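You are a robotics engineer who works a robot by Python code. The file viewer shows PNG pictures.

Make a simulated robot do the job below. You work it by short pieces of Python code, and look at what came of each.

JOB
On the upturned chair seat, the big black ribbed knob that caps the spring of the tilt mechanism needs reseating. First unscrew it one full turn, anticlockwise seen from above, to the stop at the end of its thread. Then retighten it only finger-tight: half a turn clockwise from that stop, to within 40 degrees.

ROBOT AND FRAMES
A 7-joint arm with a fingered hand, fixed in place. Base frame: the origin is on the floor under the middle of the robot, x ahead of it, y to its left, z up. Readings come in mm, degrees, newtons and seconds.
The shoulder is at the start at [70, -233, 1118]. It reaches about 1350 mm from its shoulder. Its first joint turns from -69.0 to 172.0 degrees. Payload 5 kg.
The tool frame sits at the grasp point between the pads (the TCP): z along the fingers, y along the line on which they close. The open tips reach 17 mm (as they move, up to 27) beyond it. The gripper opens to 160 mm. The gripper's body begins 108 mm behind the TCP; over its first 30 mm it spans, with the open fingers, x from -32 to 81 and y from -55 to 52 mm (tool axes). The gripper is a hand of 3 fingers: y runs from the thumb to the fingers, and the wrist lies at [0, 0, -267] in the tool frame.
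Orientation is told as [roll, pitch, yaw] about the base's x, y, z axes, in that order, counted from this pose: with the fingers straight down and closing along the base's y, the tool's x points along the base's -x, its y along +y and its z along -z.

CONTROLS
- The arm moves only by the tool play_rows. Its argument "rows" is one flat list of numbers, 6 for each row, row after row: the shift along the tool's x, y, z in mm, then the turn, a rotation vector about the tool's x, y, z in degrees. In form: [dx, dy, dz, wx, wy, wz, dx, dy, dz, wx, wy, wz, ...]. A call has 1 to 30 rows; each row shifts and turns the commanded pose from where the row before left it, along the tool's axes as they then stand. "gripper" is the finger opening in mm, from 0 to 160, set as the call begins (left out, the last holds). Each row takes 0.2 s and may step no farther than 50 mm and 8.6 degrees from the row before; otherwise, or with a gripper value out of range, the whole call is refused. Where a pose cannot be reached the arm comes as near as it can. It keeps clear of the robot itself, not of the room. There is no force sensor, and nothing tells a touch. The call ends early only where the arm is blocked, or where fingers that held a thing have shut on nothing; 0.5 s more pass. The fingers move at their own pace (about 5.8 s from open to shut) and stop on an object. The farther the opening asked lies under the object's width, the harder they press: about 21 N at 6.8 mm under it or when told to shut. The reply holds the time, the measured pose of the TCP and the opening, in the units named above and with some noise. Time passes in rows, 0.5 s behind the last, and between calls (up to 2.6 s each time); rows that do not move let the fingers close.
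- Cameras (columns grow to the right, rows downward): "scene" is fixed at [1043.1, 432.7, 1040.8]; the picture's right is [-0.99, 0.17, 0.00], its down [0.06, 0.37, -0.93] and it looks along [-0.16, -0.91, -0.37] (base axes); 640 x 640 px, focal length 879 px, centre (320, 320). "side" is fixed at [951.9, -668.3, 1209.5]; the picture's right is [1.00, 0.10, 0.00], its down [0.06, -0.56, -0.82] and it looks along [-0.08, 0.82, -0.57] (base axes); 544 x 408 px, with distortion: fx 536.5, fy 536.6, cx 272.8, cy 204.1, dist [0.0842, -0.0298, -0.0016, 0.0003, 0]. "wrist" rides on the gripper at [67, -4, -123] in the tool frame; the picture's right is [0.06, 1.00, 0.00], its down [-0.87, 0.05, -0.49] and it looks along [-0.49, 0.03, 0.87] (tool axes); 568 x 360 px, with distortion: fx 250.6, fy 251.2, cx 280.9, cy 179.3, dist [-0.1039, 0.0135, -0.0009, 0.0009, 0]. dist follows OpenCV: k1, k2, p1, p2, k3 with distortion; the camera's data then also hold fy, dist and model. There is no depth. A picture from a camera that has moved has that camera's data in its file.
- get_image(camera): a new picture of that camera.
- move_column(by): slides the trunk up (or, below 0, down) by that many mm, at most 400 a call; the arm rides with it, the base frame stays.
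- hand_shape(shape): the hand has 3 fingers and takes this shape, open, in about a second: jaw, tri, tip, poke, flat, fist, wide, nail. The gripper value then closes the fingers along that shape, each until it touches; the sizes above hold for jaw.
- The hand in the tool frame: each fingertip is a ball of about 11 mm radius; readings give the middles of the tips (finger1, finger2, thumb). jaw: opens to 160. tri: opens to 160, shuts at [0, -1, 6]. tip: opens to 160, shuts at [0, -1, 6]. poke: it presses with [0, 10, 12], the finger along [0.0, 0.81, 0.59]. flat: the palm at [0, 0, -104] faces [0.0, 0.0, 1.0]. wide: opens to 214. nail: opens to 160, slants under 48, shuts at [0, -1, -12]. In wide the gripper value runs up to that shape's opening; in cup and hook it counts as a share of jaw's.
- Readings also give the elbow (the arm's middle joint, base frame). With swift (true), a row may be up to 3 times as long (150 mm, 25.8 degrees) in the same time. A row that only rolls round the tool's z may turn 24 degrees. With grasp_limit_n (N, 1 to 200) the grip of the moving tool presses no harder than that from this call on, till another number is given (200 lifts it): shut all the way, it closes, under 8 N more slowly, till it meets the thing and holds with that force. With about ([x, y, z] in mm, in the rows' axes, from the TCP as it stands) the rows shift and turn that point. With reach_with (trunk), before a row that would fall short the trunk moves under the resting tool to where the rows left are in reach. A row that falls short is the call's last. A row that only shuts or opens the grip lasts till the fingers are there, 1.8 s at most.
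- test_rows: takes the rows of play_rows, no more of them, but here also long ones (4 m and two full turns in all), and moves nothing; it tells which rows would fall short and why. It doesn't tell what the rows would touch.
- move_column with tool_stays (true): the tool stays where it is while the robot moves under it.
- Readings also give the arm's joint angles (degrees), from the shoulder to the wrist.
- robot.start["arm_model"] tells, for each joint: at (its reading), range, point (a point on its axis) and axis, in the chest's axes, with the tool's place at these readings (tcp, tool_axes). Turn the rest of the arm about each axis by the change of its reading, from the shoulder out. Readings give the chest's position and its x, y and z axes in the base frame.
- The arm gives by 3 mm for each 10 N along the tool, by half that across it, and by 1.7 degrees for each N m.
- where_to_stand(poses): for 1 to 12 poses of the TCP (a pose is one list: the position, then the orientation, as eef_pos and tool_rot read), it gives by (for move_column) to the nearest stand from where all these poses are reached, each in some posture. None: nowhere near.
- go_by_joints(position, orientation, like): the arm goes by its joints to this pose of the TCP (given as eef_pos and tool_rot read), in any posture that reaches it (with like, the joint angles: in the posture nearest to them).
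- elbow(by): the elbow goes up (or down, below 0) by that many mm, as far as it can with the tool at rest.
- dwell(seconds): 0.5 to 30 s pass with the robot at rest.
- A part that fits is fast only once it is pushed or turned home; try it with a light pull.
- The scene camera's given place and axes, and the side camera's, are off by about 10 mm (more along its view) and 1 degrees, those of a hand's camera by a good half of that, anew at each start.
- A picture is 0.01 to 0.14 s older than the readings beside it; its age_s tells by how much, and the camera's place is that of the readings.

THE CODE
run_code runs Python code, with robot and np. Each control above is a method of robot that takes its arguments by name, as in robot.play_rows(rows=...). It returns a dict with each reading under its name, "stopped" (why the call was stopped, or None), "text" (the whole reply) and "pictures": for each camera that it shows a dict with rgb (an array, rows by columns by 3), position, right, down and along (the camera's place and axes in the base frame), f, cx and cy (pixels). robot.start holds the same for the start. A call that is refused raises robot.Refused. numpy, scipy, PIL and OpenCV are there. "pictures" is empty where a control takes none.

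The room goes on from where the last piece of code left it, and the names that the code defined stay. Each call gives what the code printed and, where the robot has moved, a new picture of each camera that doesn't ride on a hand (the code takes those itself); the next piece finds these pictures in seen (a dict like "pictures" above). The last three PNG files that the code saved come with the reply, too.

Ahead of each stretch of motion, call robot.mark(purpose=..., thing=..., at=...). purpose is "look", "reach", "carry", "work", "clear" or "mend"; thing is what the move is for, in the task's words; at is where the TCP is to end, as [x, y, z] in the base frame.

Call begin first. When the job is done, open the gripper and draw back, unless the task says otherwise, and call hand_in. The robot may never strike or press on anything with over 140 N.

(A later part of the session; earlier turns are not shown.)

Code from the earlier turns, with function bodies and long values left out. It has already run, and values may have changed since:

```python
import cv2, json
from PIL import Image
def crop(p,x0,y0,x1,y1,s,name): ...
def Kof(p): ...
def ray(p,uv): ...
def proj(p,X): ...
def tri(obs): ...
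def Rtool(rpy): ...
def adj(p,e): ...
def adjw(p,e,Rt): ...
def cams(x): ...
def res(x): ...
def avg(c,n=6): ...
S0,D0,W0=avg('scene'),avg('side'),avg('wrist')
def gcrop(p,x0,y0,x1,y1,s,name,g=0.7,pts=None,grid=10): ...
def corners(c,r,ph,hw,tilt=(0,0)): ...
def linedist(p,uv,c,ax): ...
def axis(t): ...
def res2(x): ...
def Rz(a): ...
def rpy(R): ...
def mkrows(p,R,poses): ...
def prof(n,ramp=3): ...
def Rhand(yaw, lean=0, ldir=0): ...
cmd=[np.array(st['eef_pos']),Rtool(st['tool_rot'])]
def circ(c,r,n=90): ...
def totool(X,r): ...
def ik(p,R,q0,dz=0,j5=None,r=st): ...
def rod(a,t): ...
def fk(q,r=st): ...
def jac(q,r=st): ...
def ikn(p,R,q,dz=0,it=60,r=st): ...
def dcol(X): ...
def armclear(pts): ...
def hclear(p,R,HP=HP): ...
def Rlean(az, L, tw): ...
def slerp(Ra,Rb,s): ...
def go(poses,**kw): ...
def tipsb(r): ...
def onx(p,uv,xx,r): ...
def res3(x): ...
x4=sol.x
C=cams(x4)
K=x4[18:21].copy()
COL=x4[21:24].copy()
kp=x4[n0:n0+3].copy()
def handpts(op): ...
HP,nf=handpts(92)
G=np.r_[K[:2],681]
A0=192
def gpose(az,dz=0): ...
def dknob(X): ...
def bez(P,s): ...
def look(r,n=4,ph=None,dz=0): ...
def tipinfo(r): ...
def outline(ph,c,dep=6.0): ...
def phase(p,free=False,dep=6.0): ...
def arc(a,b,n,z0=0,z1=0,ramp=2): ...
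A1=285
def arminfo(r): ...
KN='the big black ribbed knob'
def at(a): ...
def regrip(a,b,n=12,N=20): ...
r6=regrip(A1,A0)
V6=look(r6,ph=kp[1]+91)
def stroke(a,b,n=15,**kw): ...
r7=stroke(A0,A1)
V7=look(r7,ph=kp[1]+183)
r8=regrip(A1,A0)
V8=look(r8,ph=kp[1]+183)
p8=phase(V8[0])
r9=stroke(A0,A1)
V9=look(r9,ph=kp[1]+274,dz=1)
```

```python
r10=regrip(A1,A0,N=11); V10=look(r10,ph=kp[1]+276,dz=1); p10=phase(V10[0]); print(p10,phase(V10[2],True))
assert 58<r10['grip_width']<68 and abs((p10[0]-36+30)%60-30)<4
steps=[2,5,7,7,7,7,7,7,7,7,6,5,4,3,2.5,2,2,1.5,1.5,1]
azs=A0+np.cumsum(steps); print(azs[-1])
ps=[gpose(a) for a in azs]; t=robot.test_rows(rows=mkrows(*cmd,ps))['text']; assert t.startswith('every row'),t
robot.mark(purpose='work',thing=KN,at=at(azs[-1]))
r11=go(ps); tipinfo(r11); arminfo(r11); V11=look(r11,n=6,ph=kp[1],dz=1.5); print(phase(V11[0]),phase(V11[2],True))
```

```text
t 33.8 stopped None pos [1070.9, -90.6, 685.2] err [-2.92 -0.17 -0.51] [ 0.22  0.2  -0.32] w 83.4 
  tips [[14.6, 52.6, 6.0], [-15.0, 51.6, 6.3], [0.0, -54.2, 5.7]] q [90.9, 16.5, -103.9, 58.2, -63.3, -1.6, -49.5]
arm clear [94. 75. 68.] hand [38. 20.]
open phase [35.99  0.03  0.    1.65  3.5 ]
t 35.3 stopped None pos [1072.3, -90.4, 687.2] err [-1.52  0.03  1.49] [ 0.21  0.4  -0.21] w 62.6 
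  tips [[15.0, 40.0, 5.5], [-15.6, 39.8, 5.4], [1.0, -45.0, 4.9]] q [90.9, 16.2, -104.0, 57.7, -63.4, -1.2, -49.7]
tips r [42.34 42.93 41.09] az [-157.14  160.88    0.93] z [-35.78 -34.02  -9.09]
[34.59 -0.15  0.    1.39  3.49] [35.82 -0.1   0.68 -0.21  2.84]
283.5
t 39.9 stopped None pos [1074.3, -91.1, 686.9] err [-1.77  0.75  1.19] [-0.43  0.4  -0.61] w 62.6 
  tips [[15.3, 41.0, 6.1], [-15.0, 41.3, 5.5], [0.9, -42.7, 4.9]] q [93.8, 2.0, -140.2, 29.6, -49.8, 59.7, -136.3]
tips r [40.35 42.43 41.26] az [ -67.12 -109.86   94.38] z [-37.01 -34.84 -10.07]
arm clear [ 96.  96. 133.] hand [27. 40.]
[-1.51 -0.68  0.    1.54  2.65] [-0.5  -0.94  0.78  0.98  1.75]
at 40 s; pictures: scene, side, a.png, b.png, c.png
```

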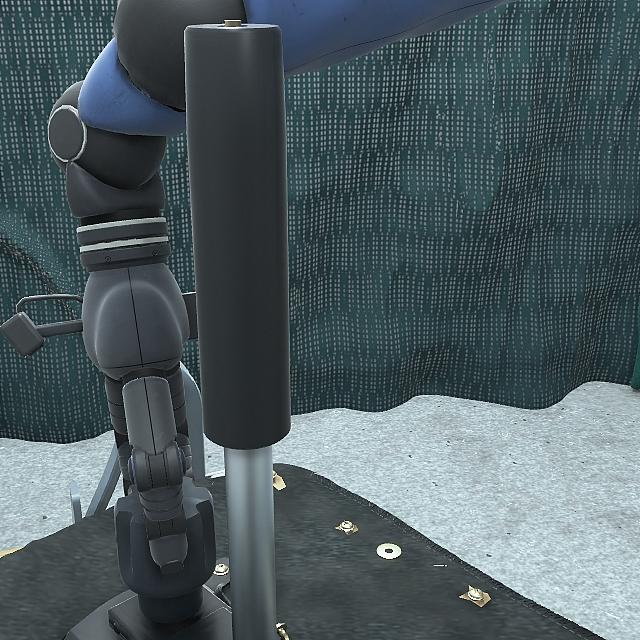

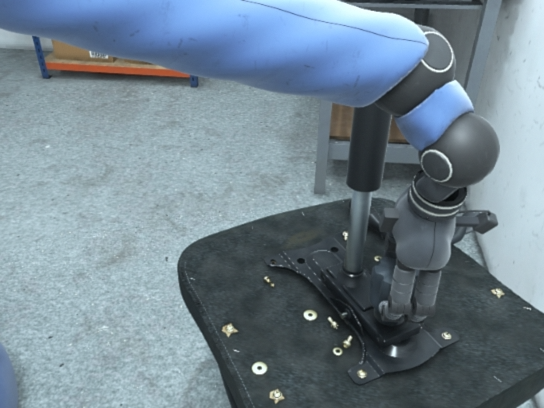

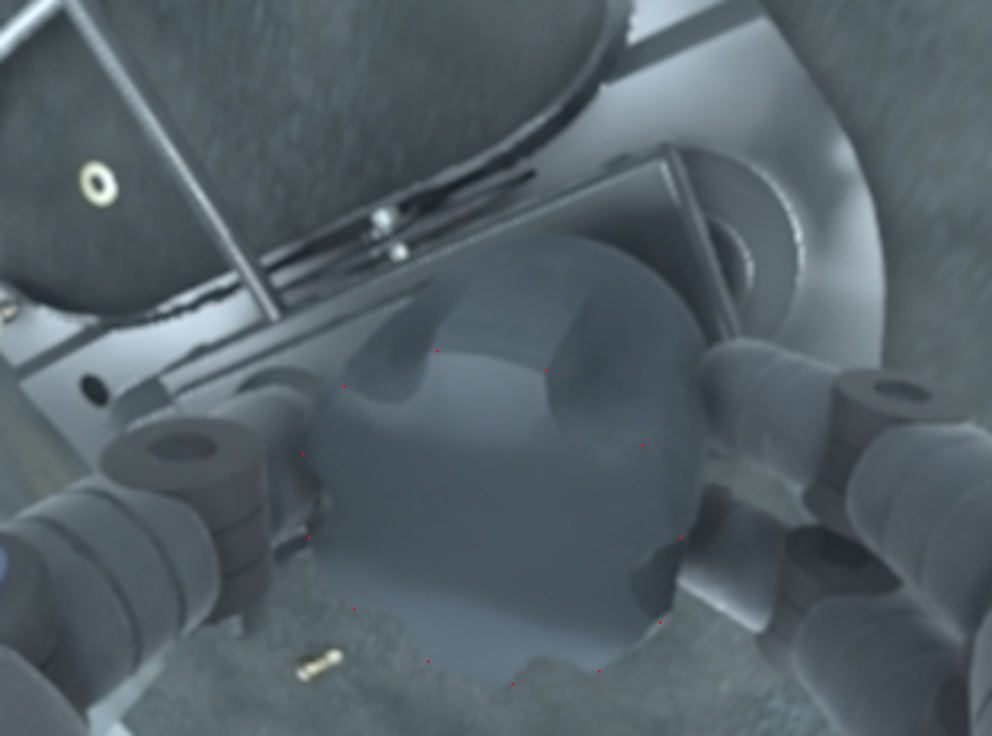

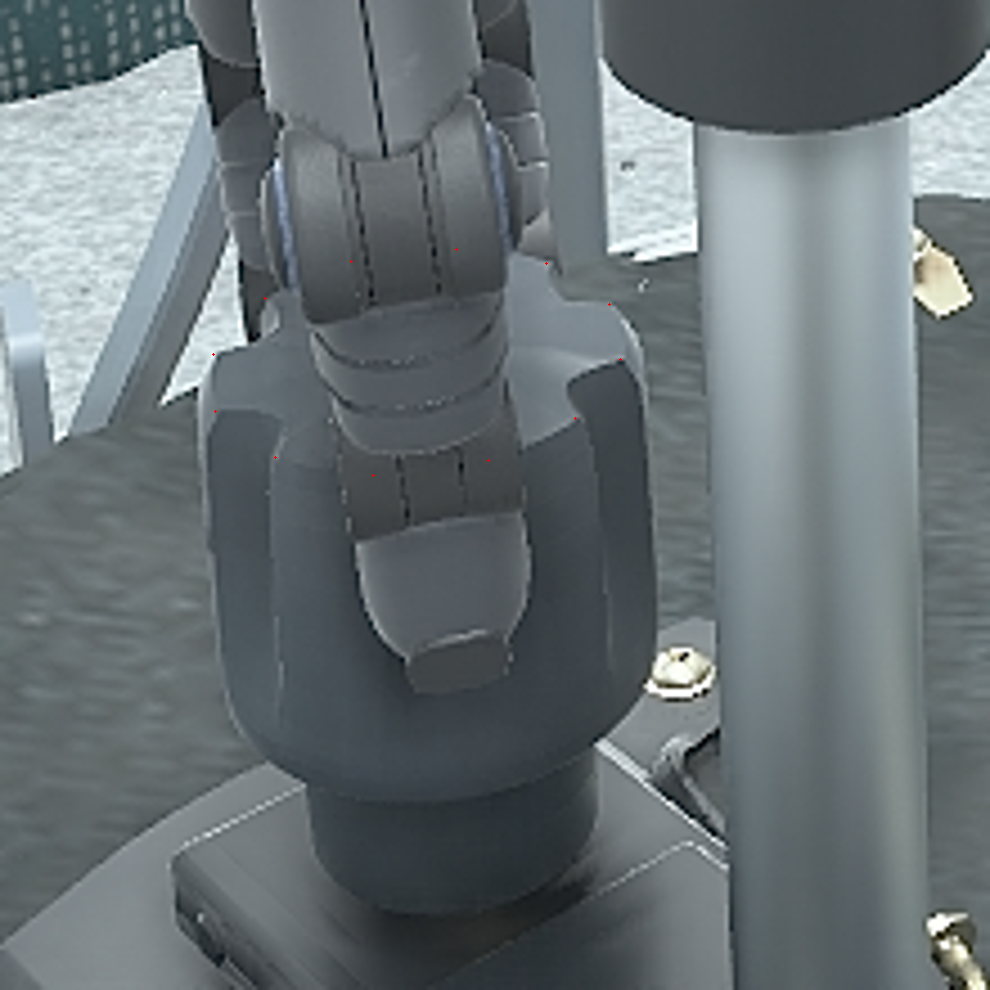

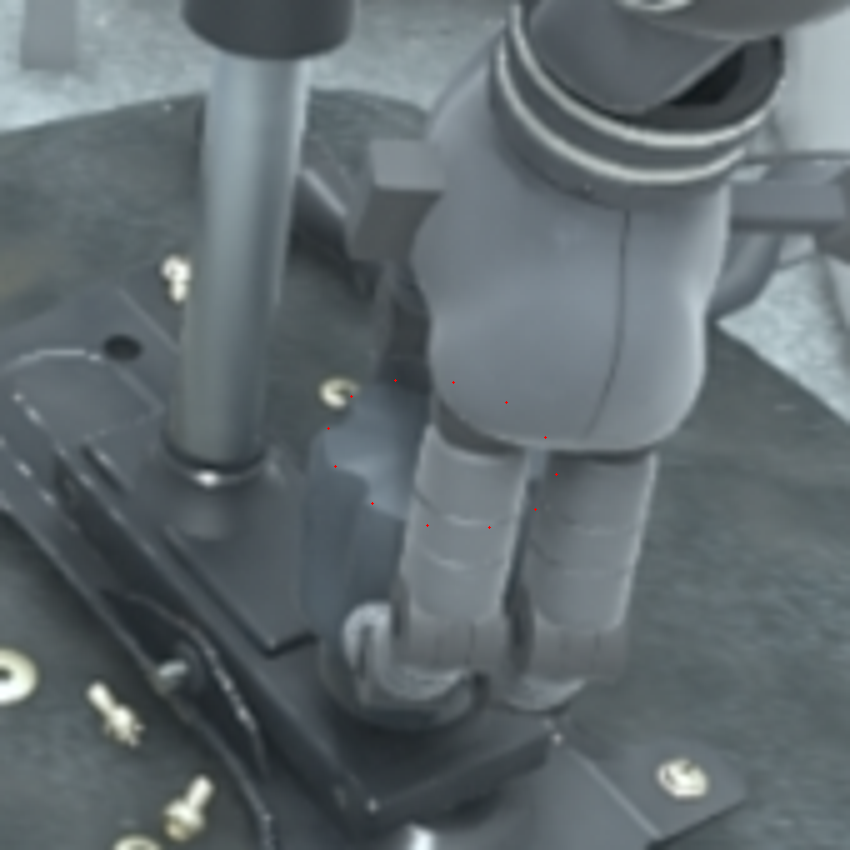

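```python
cmd[0]=cmd[0]+np.array([-0.8,0,0.3])
r12=stroke(283.5,A0+.5,grasp_limit_n=20,gripper=53); V12=look(r12,ph=kp[1]-90,dz=1.2); print(phase(V12[0]),phase(V12[2],True))
```

```text
t 43.2 stopped None pos [1073.2, -92.5, 685.6] err [-0.63 -2.05 -0.11] [ 0.18  0.81 -0.09] w 61.8 
  tips [[15.0, 40.3, 6.2], [-15.2, 40.0, 6.3], [-0.2, -43.3, 4.4]] q [90.2, 16.3, -102.5, 56.9, -64.2, -1.5, -51.6]
tips r [42.58 41.38 40.18] az [-153.64  164.29    0.19] z [-37.88 -36.3  -10.95]
arm clear [95. 77. 70.] hand [39. 23.]
[32.45 -1.82  0.    1.49  3.46] [30.74 -1.06 -1.27  0.94  2.96]
at 43 s; pictures: scene, side, a.png, b.png, c.png
```

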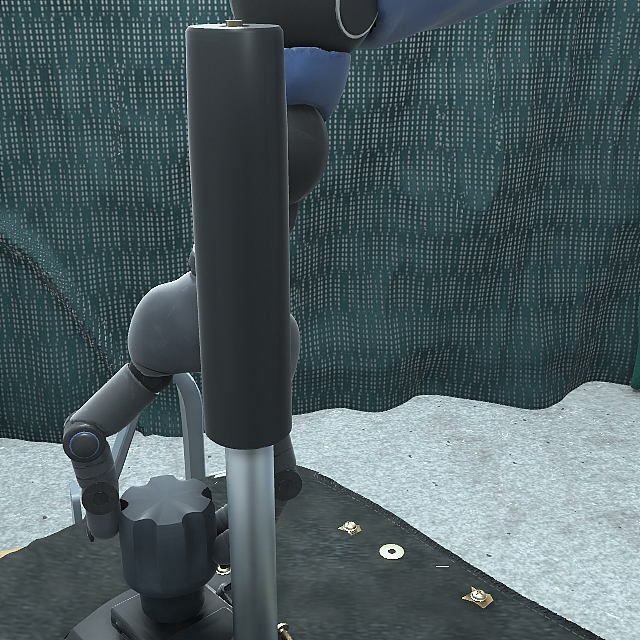

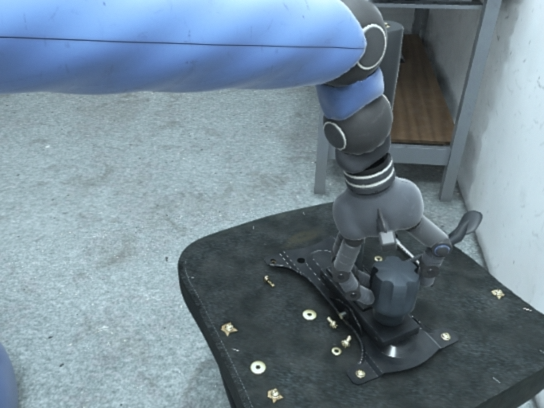

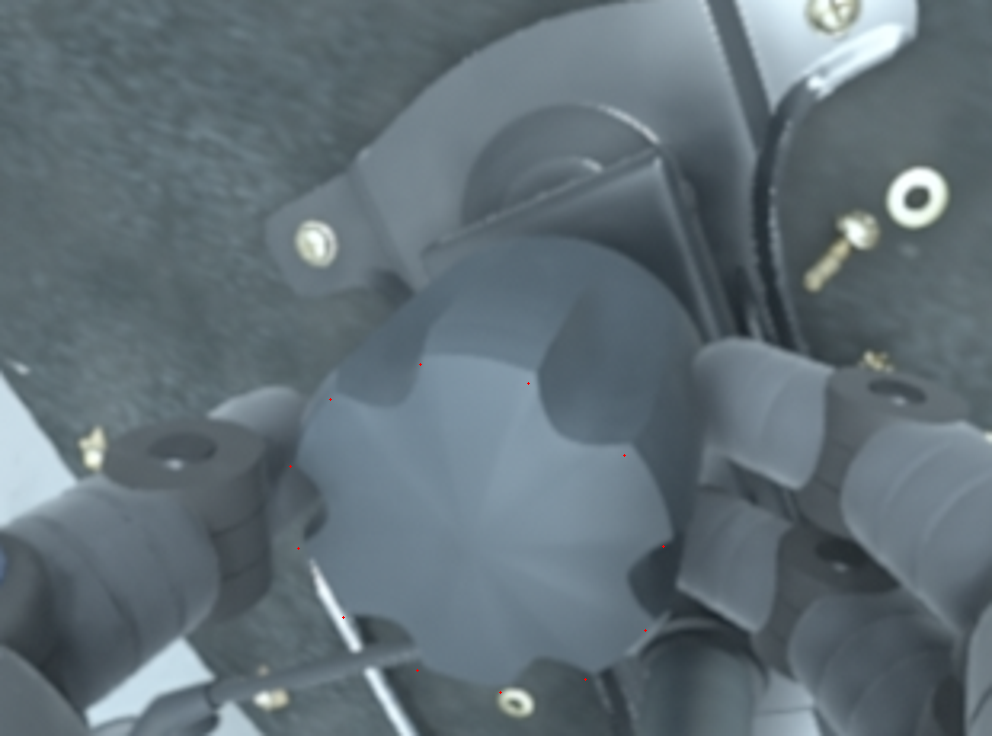

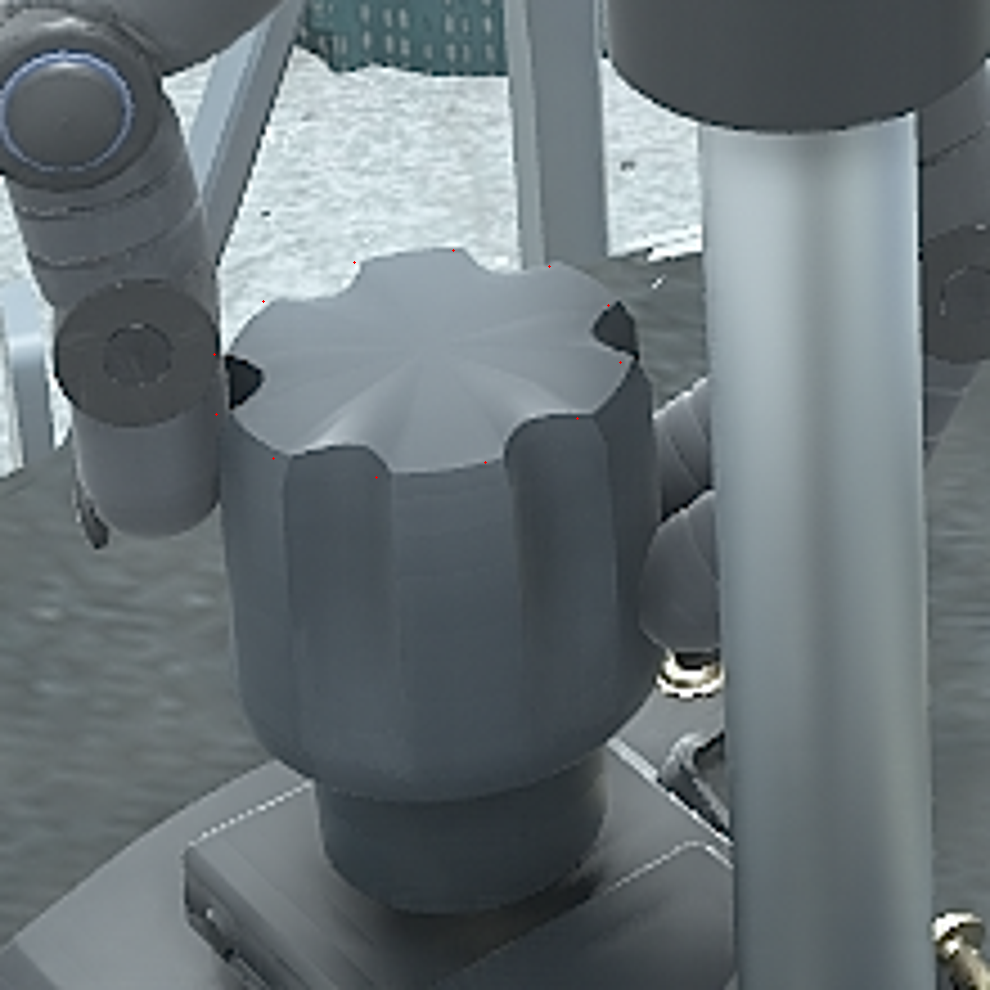

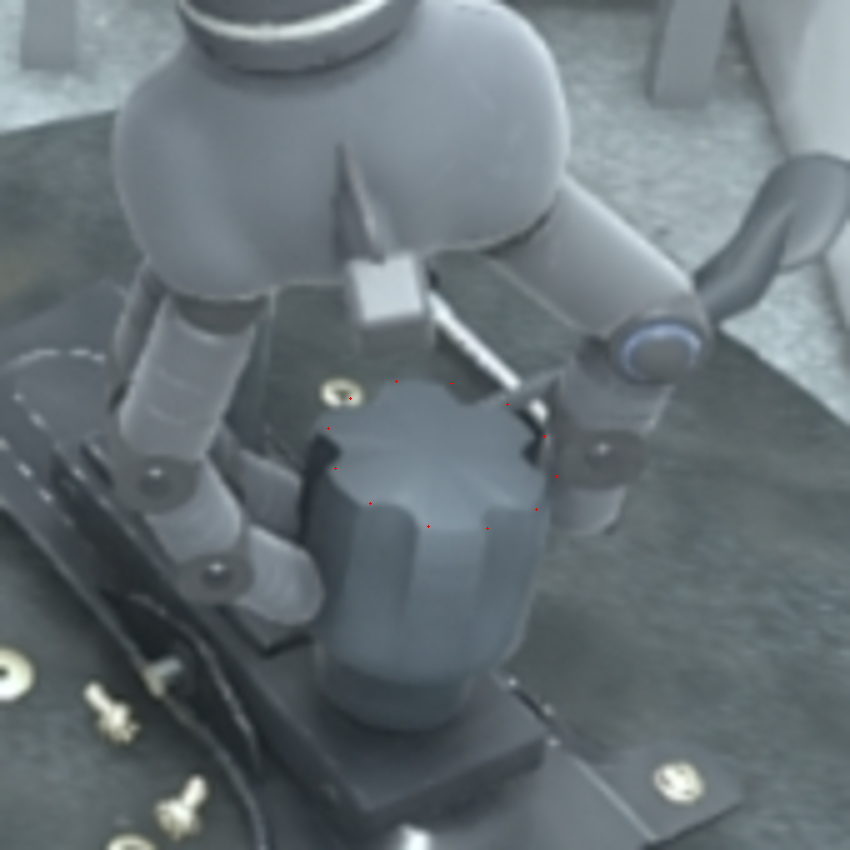

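```python
K0=K.copy(); K=K+[-1.7,-1.0,0]; COL=COL+[-1.2,-.5,0]; G[:2]=K[:2]
cmd[0]=cmd[0]+np.array([-0.6,-0.3,0])
t=robot.test_rows(rows=mkrows(*cmd,arc(A0+.5,A1,13,ramp=1.5)))['text']; assert t.startswith('every row'),t
r13=regrip(A0+.5,A1,N=16); V13=look(r13,ph=kp[1]-88,dz=1.2); p13=phase(V13[0]); print(p13,phase(V13[2],True))
assert 58<r13['grip_width']<68 and abs(p13[0]-32)<5
r14=stroke(A1,A0); V14=look(r14,ph=kp[1],dz=1); print(phase(V14[0]),phase(V14[2],True))
```

```text
t 48.0 stopped None pos [1072.3, -92.8, 686.1] err [-2.12  0.04  0.39] [ 0.29  0.16 -0.35] w 83.0 
  tips [[16.0, 52.3, 5.6], [-14.8, 52.4, 6.3], [0.2, -53.7, 4.1]] q [93.1, 1.8, -140.1, 28.0, -50.8, 60.8, -139.4]
arm clear [ 99.  99. 137.] hand [25. 42.]
open phase [29.86  0.06  0.    0.78  2.52]
t 49.3 stopped None pos [1073.8, -90.5, 685.1] err [-0.62  2.34 -0.61] [-0.02  0.23  0.07] w 62.8 
  tips [[15.1, 41.6, 6.2], [-14.5, 40.8, 5.7], [-0.2, -42.4, 4.3]] q [93.1, 1.2, -141.2, 27.5, -50.5, 61.6, -139.4]
tips r [39.72 39.69 42.24] az [ -62.81 -106.47   96.24] z [-39.29 -37.02 -11.04]
[31.62 -0.1  -0.    1.49  2.57] [30.73  0.59 -0.17  0.13  1.94]
t 52.5 stopped None pos [1070.1, -92.0, 686.0] err [-2.02 -0.57  0.29] [0.02 0.19 0.38] w 62.5 
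  tips [[15.2, 41.2, 5.5], [-14.5, 40.8, 5.7], [-0.2, -42.4, 4.3]] q [88.4, 16.9, -98.6, 57.4, -65.7, -5.3, -52.8]
tips r [44.13 43.59 37.84] az [-156.31  164.16    2.4 ] z [-37.43 -36.04 -10.28]
arm clear [96. 75. 68.] hand [39. 21.]
[-0.59 -2.43  0.    1.25  3.45] [-0.47 -2.41 -0.08  1.26  2.91]
at 52 s; pictures: scene, side, a.png, b.png, c.png
```

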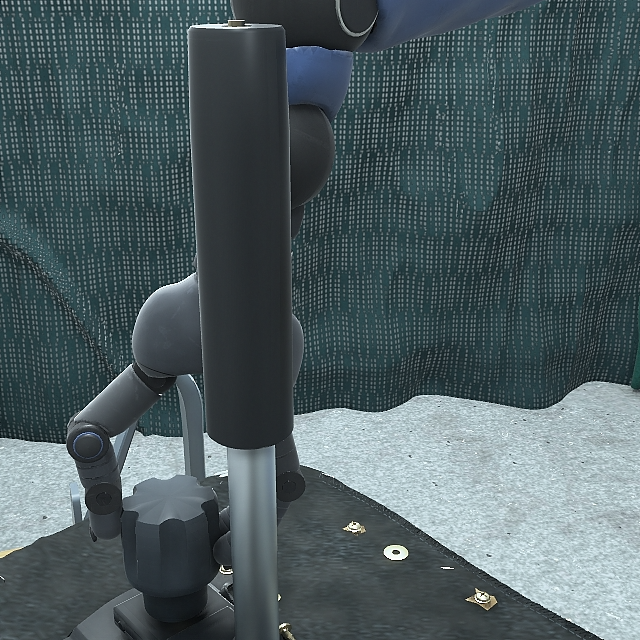

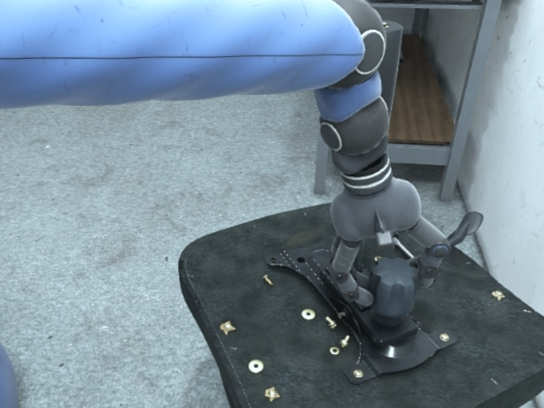

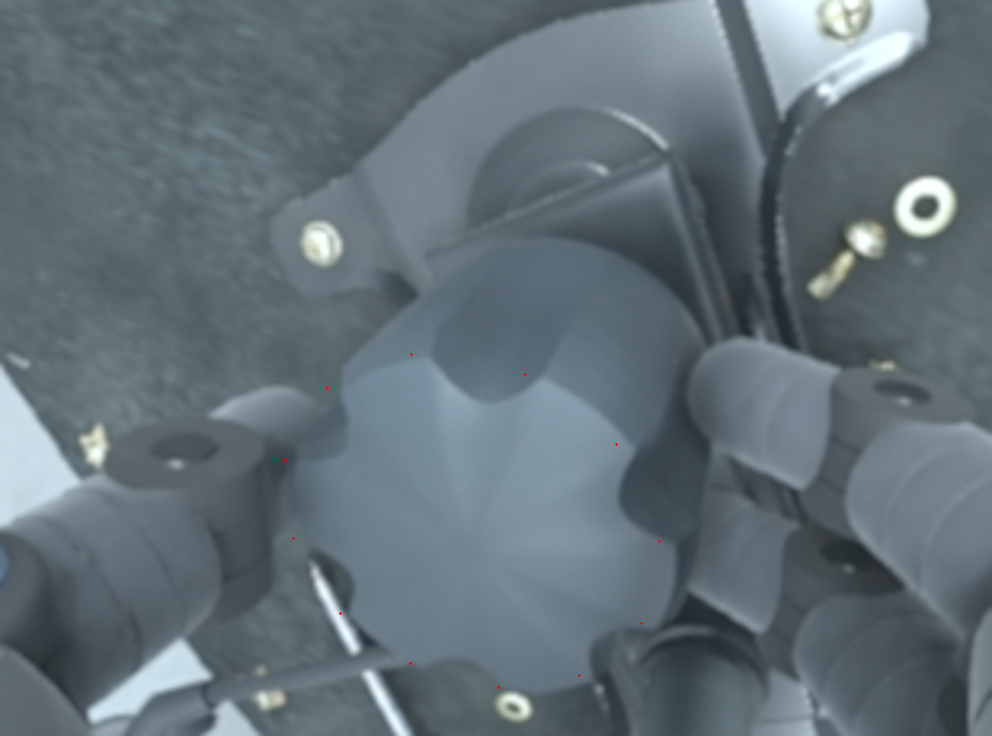

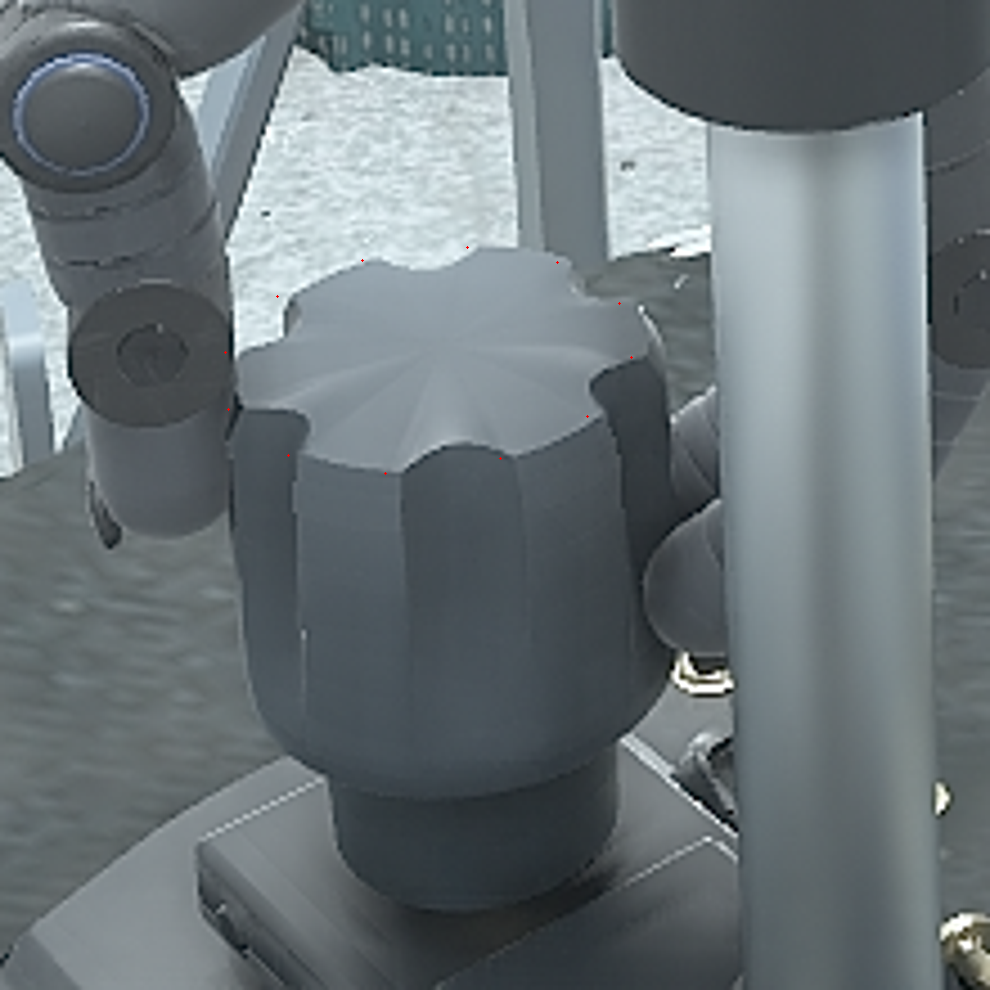

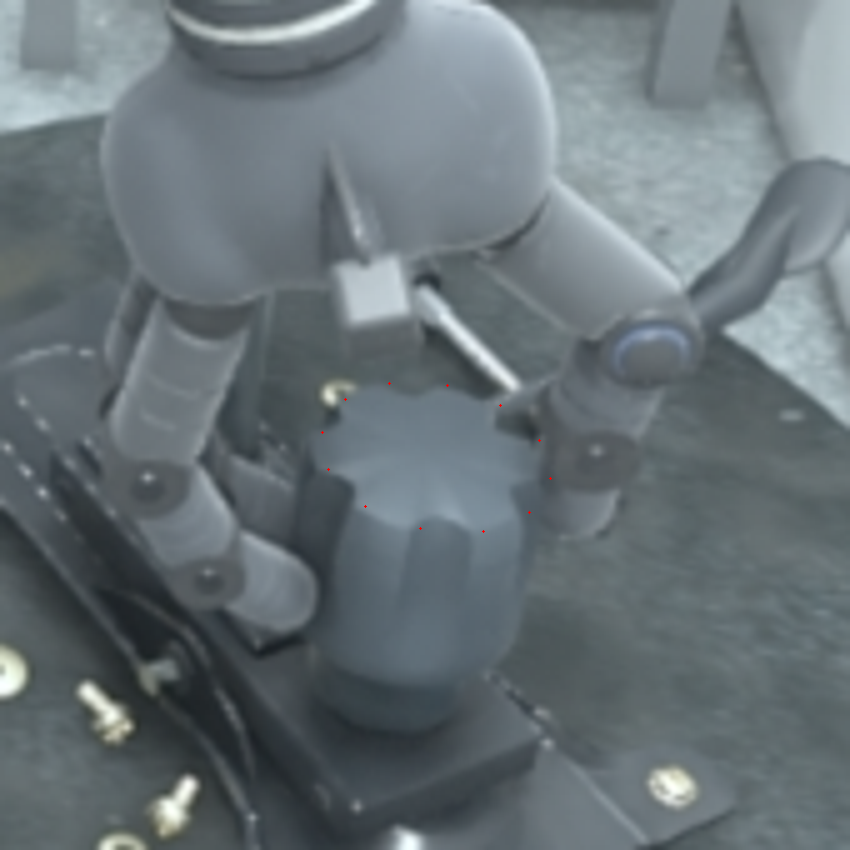

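```python
K=K+[-2.4,-0.3,0]; COL=COL+[-1.2,0,0]
p0,Rr=cmd[0].copy(),cmd[1].copy()
pe=p0+[-95,-100,135]
path=[(p0,Rr)]+[(bez([p0,p0+[0,0,70],p0+[-5,-15,105],pe],s),Rr) for s in prof(13,2)]
q=np.array(r14['joint angles']); worst=[]
for p,R in path:
    q,e,pts=ikn(p,R,q,r=r14); pp=p+[-2,-.5,0]; worst.append([*hclear(pp,R,HP),(dknob(pp+HP[:,:3]@R.T)-HP[:,3]).min(),min(armclear(pts))])
worst=np.min(worst,0); print(worst); assert (worst>[15,15,5,60]).all()
t=robot.test_rows(rows=mkrows(*cmd,path))['text']; assert t.startswith('every row'),t
robot.mark(purpose='clear',thing=KN,at=[float(v) for v in pe])
r15=go(path,gripper=94)
s,d=avg('scene'),avg('side'); print(phase(adj(s,x4[:6])),phase(adj(d,x4[6:12])))
Image.fromarray(np.hstack([D0['rgb'][190:,170:],d['rgb'][190:,170:]]).astype(np.uint8)).resize((1496,436),Image.BICUBIC).save('a.png')
def onz(p,uv,z):
    o,v=ray(p,uv); return o+v*(z-o[2])/v[2]
a=np.float32([[260,368],[230,329],[277,396],[362,374],[447,335],[498,292],[310,315]])
b=cv2.calcOpticalFlowPyrLK(D0['rgb'].mean(2).astype(np.uint8),d['rgb'].mean(2).astype(np.uint8),a,None,winSize=(17,17))[0]
A_=np.array([onz(C['D'],u,580)[:2] for u in a]);B_=np.array([onz(C['D'],u,580)[:2] for u in b]);print(B_-A_)
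za=(A_-A_.mean(0))@[1,1j];zb=(B_-B_.mean(0))@[1,1j];print('seat turn',np.degrees(np.angle((zb*za.conj()).sum())))
```

```text
[36.3  21.    7.66 67.  ]
t 57.4 stopped None pos [976.4, -191.7, 821.8] err [-0.72 -0.27  1.09] [ 0.22  0.11 -0.03] w 92.5 
  tips [[14.3, 58.1, 5.8], [-15.2, 56.6, 6.1], [-0.2, -57.8, 4.9]] q [98.8, 33.0, -98.6, 82.2, -72.8, -3.2, -43.7]
[-0.63  0.15  0.    1.3   3.48] [-0.56 -0.37  0.    1.07  3.45]
[[-6.41  3.54]
 [-4.67  5.14]
 [-7.54  2.87]
 [-6.45 -0.2 ]
 [-3.99 -3.4 ]
 [-1.01 -6.39]
 [-3.43  1.71]]
seat turn -1.527540738845258
at 57 s; pictures: scene, side, a.png
```

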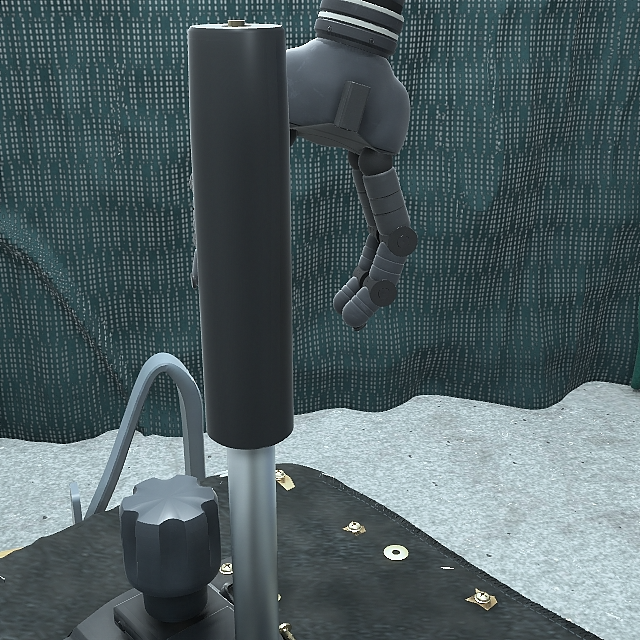

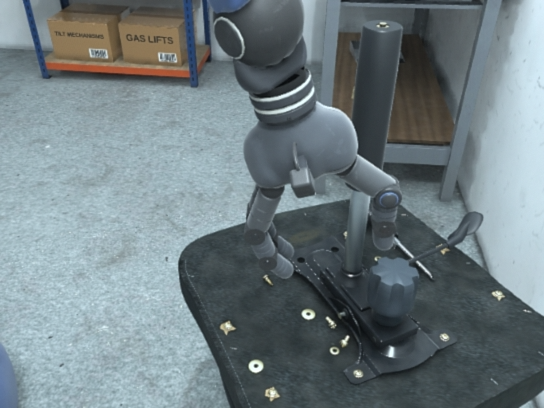

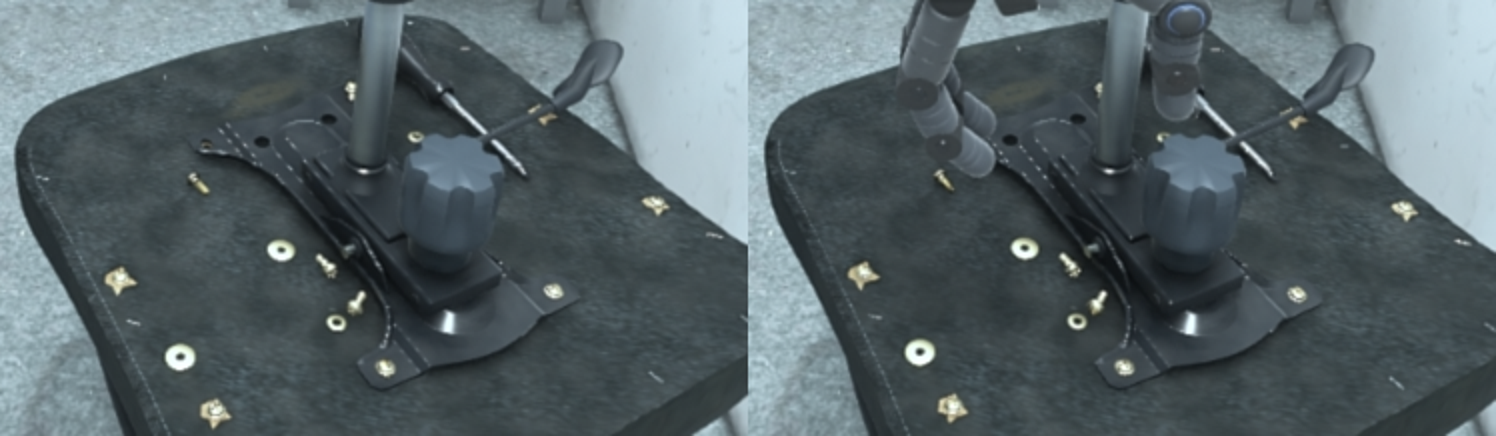

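Request:
hand_in()

```text
Handed in.
```

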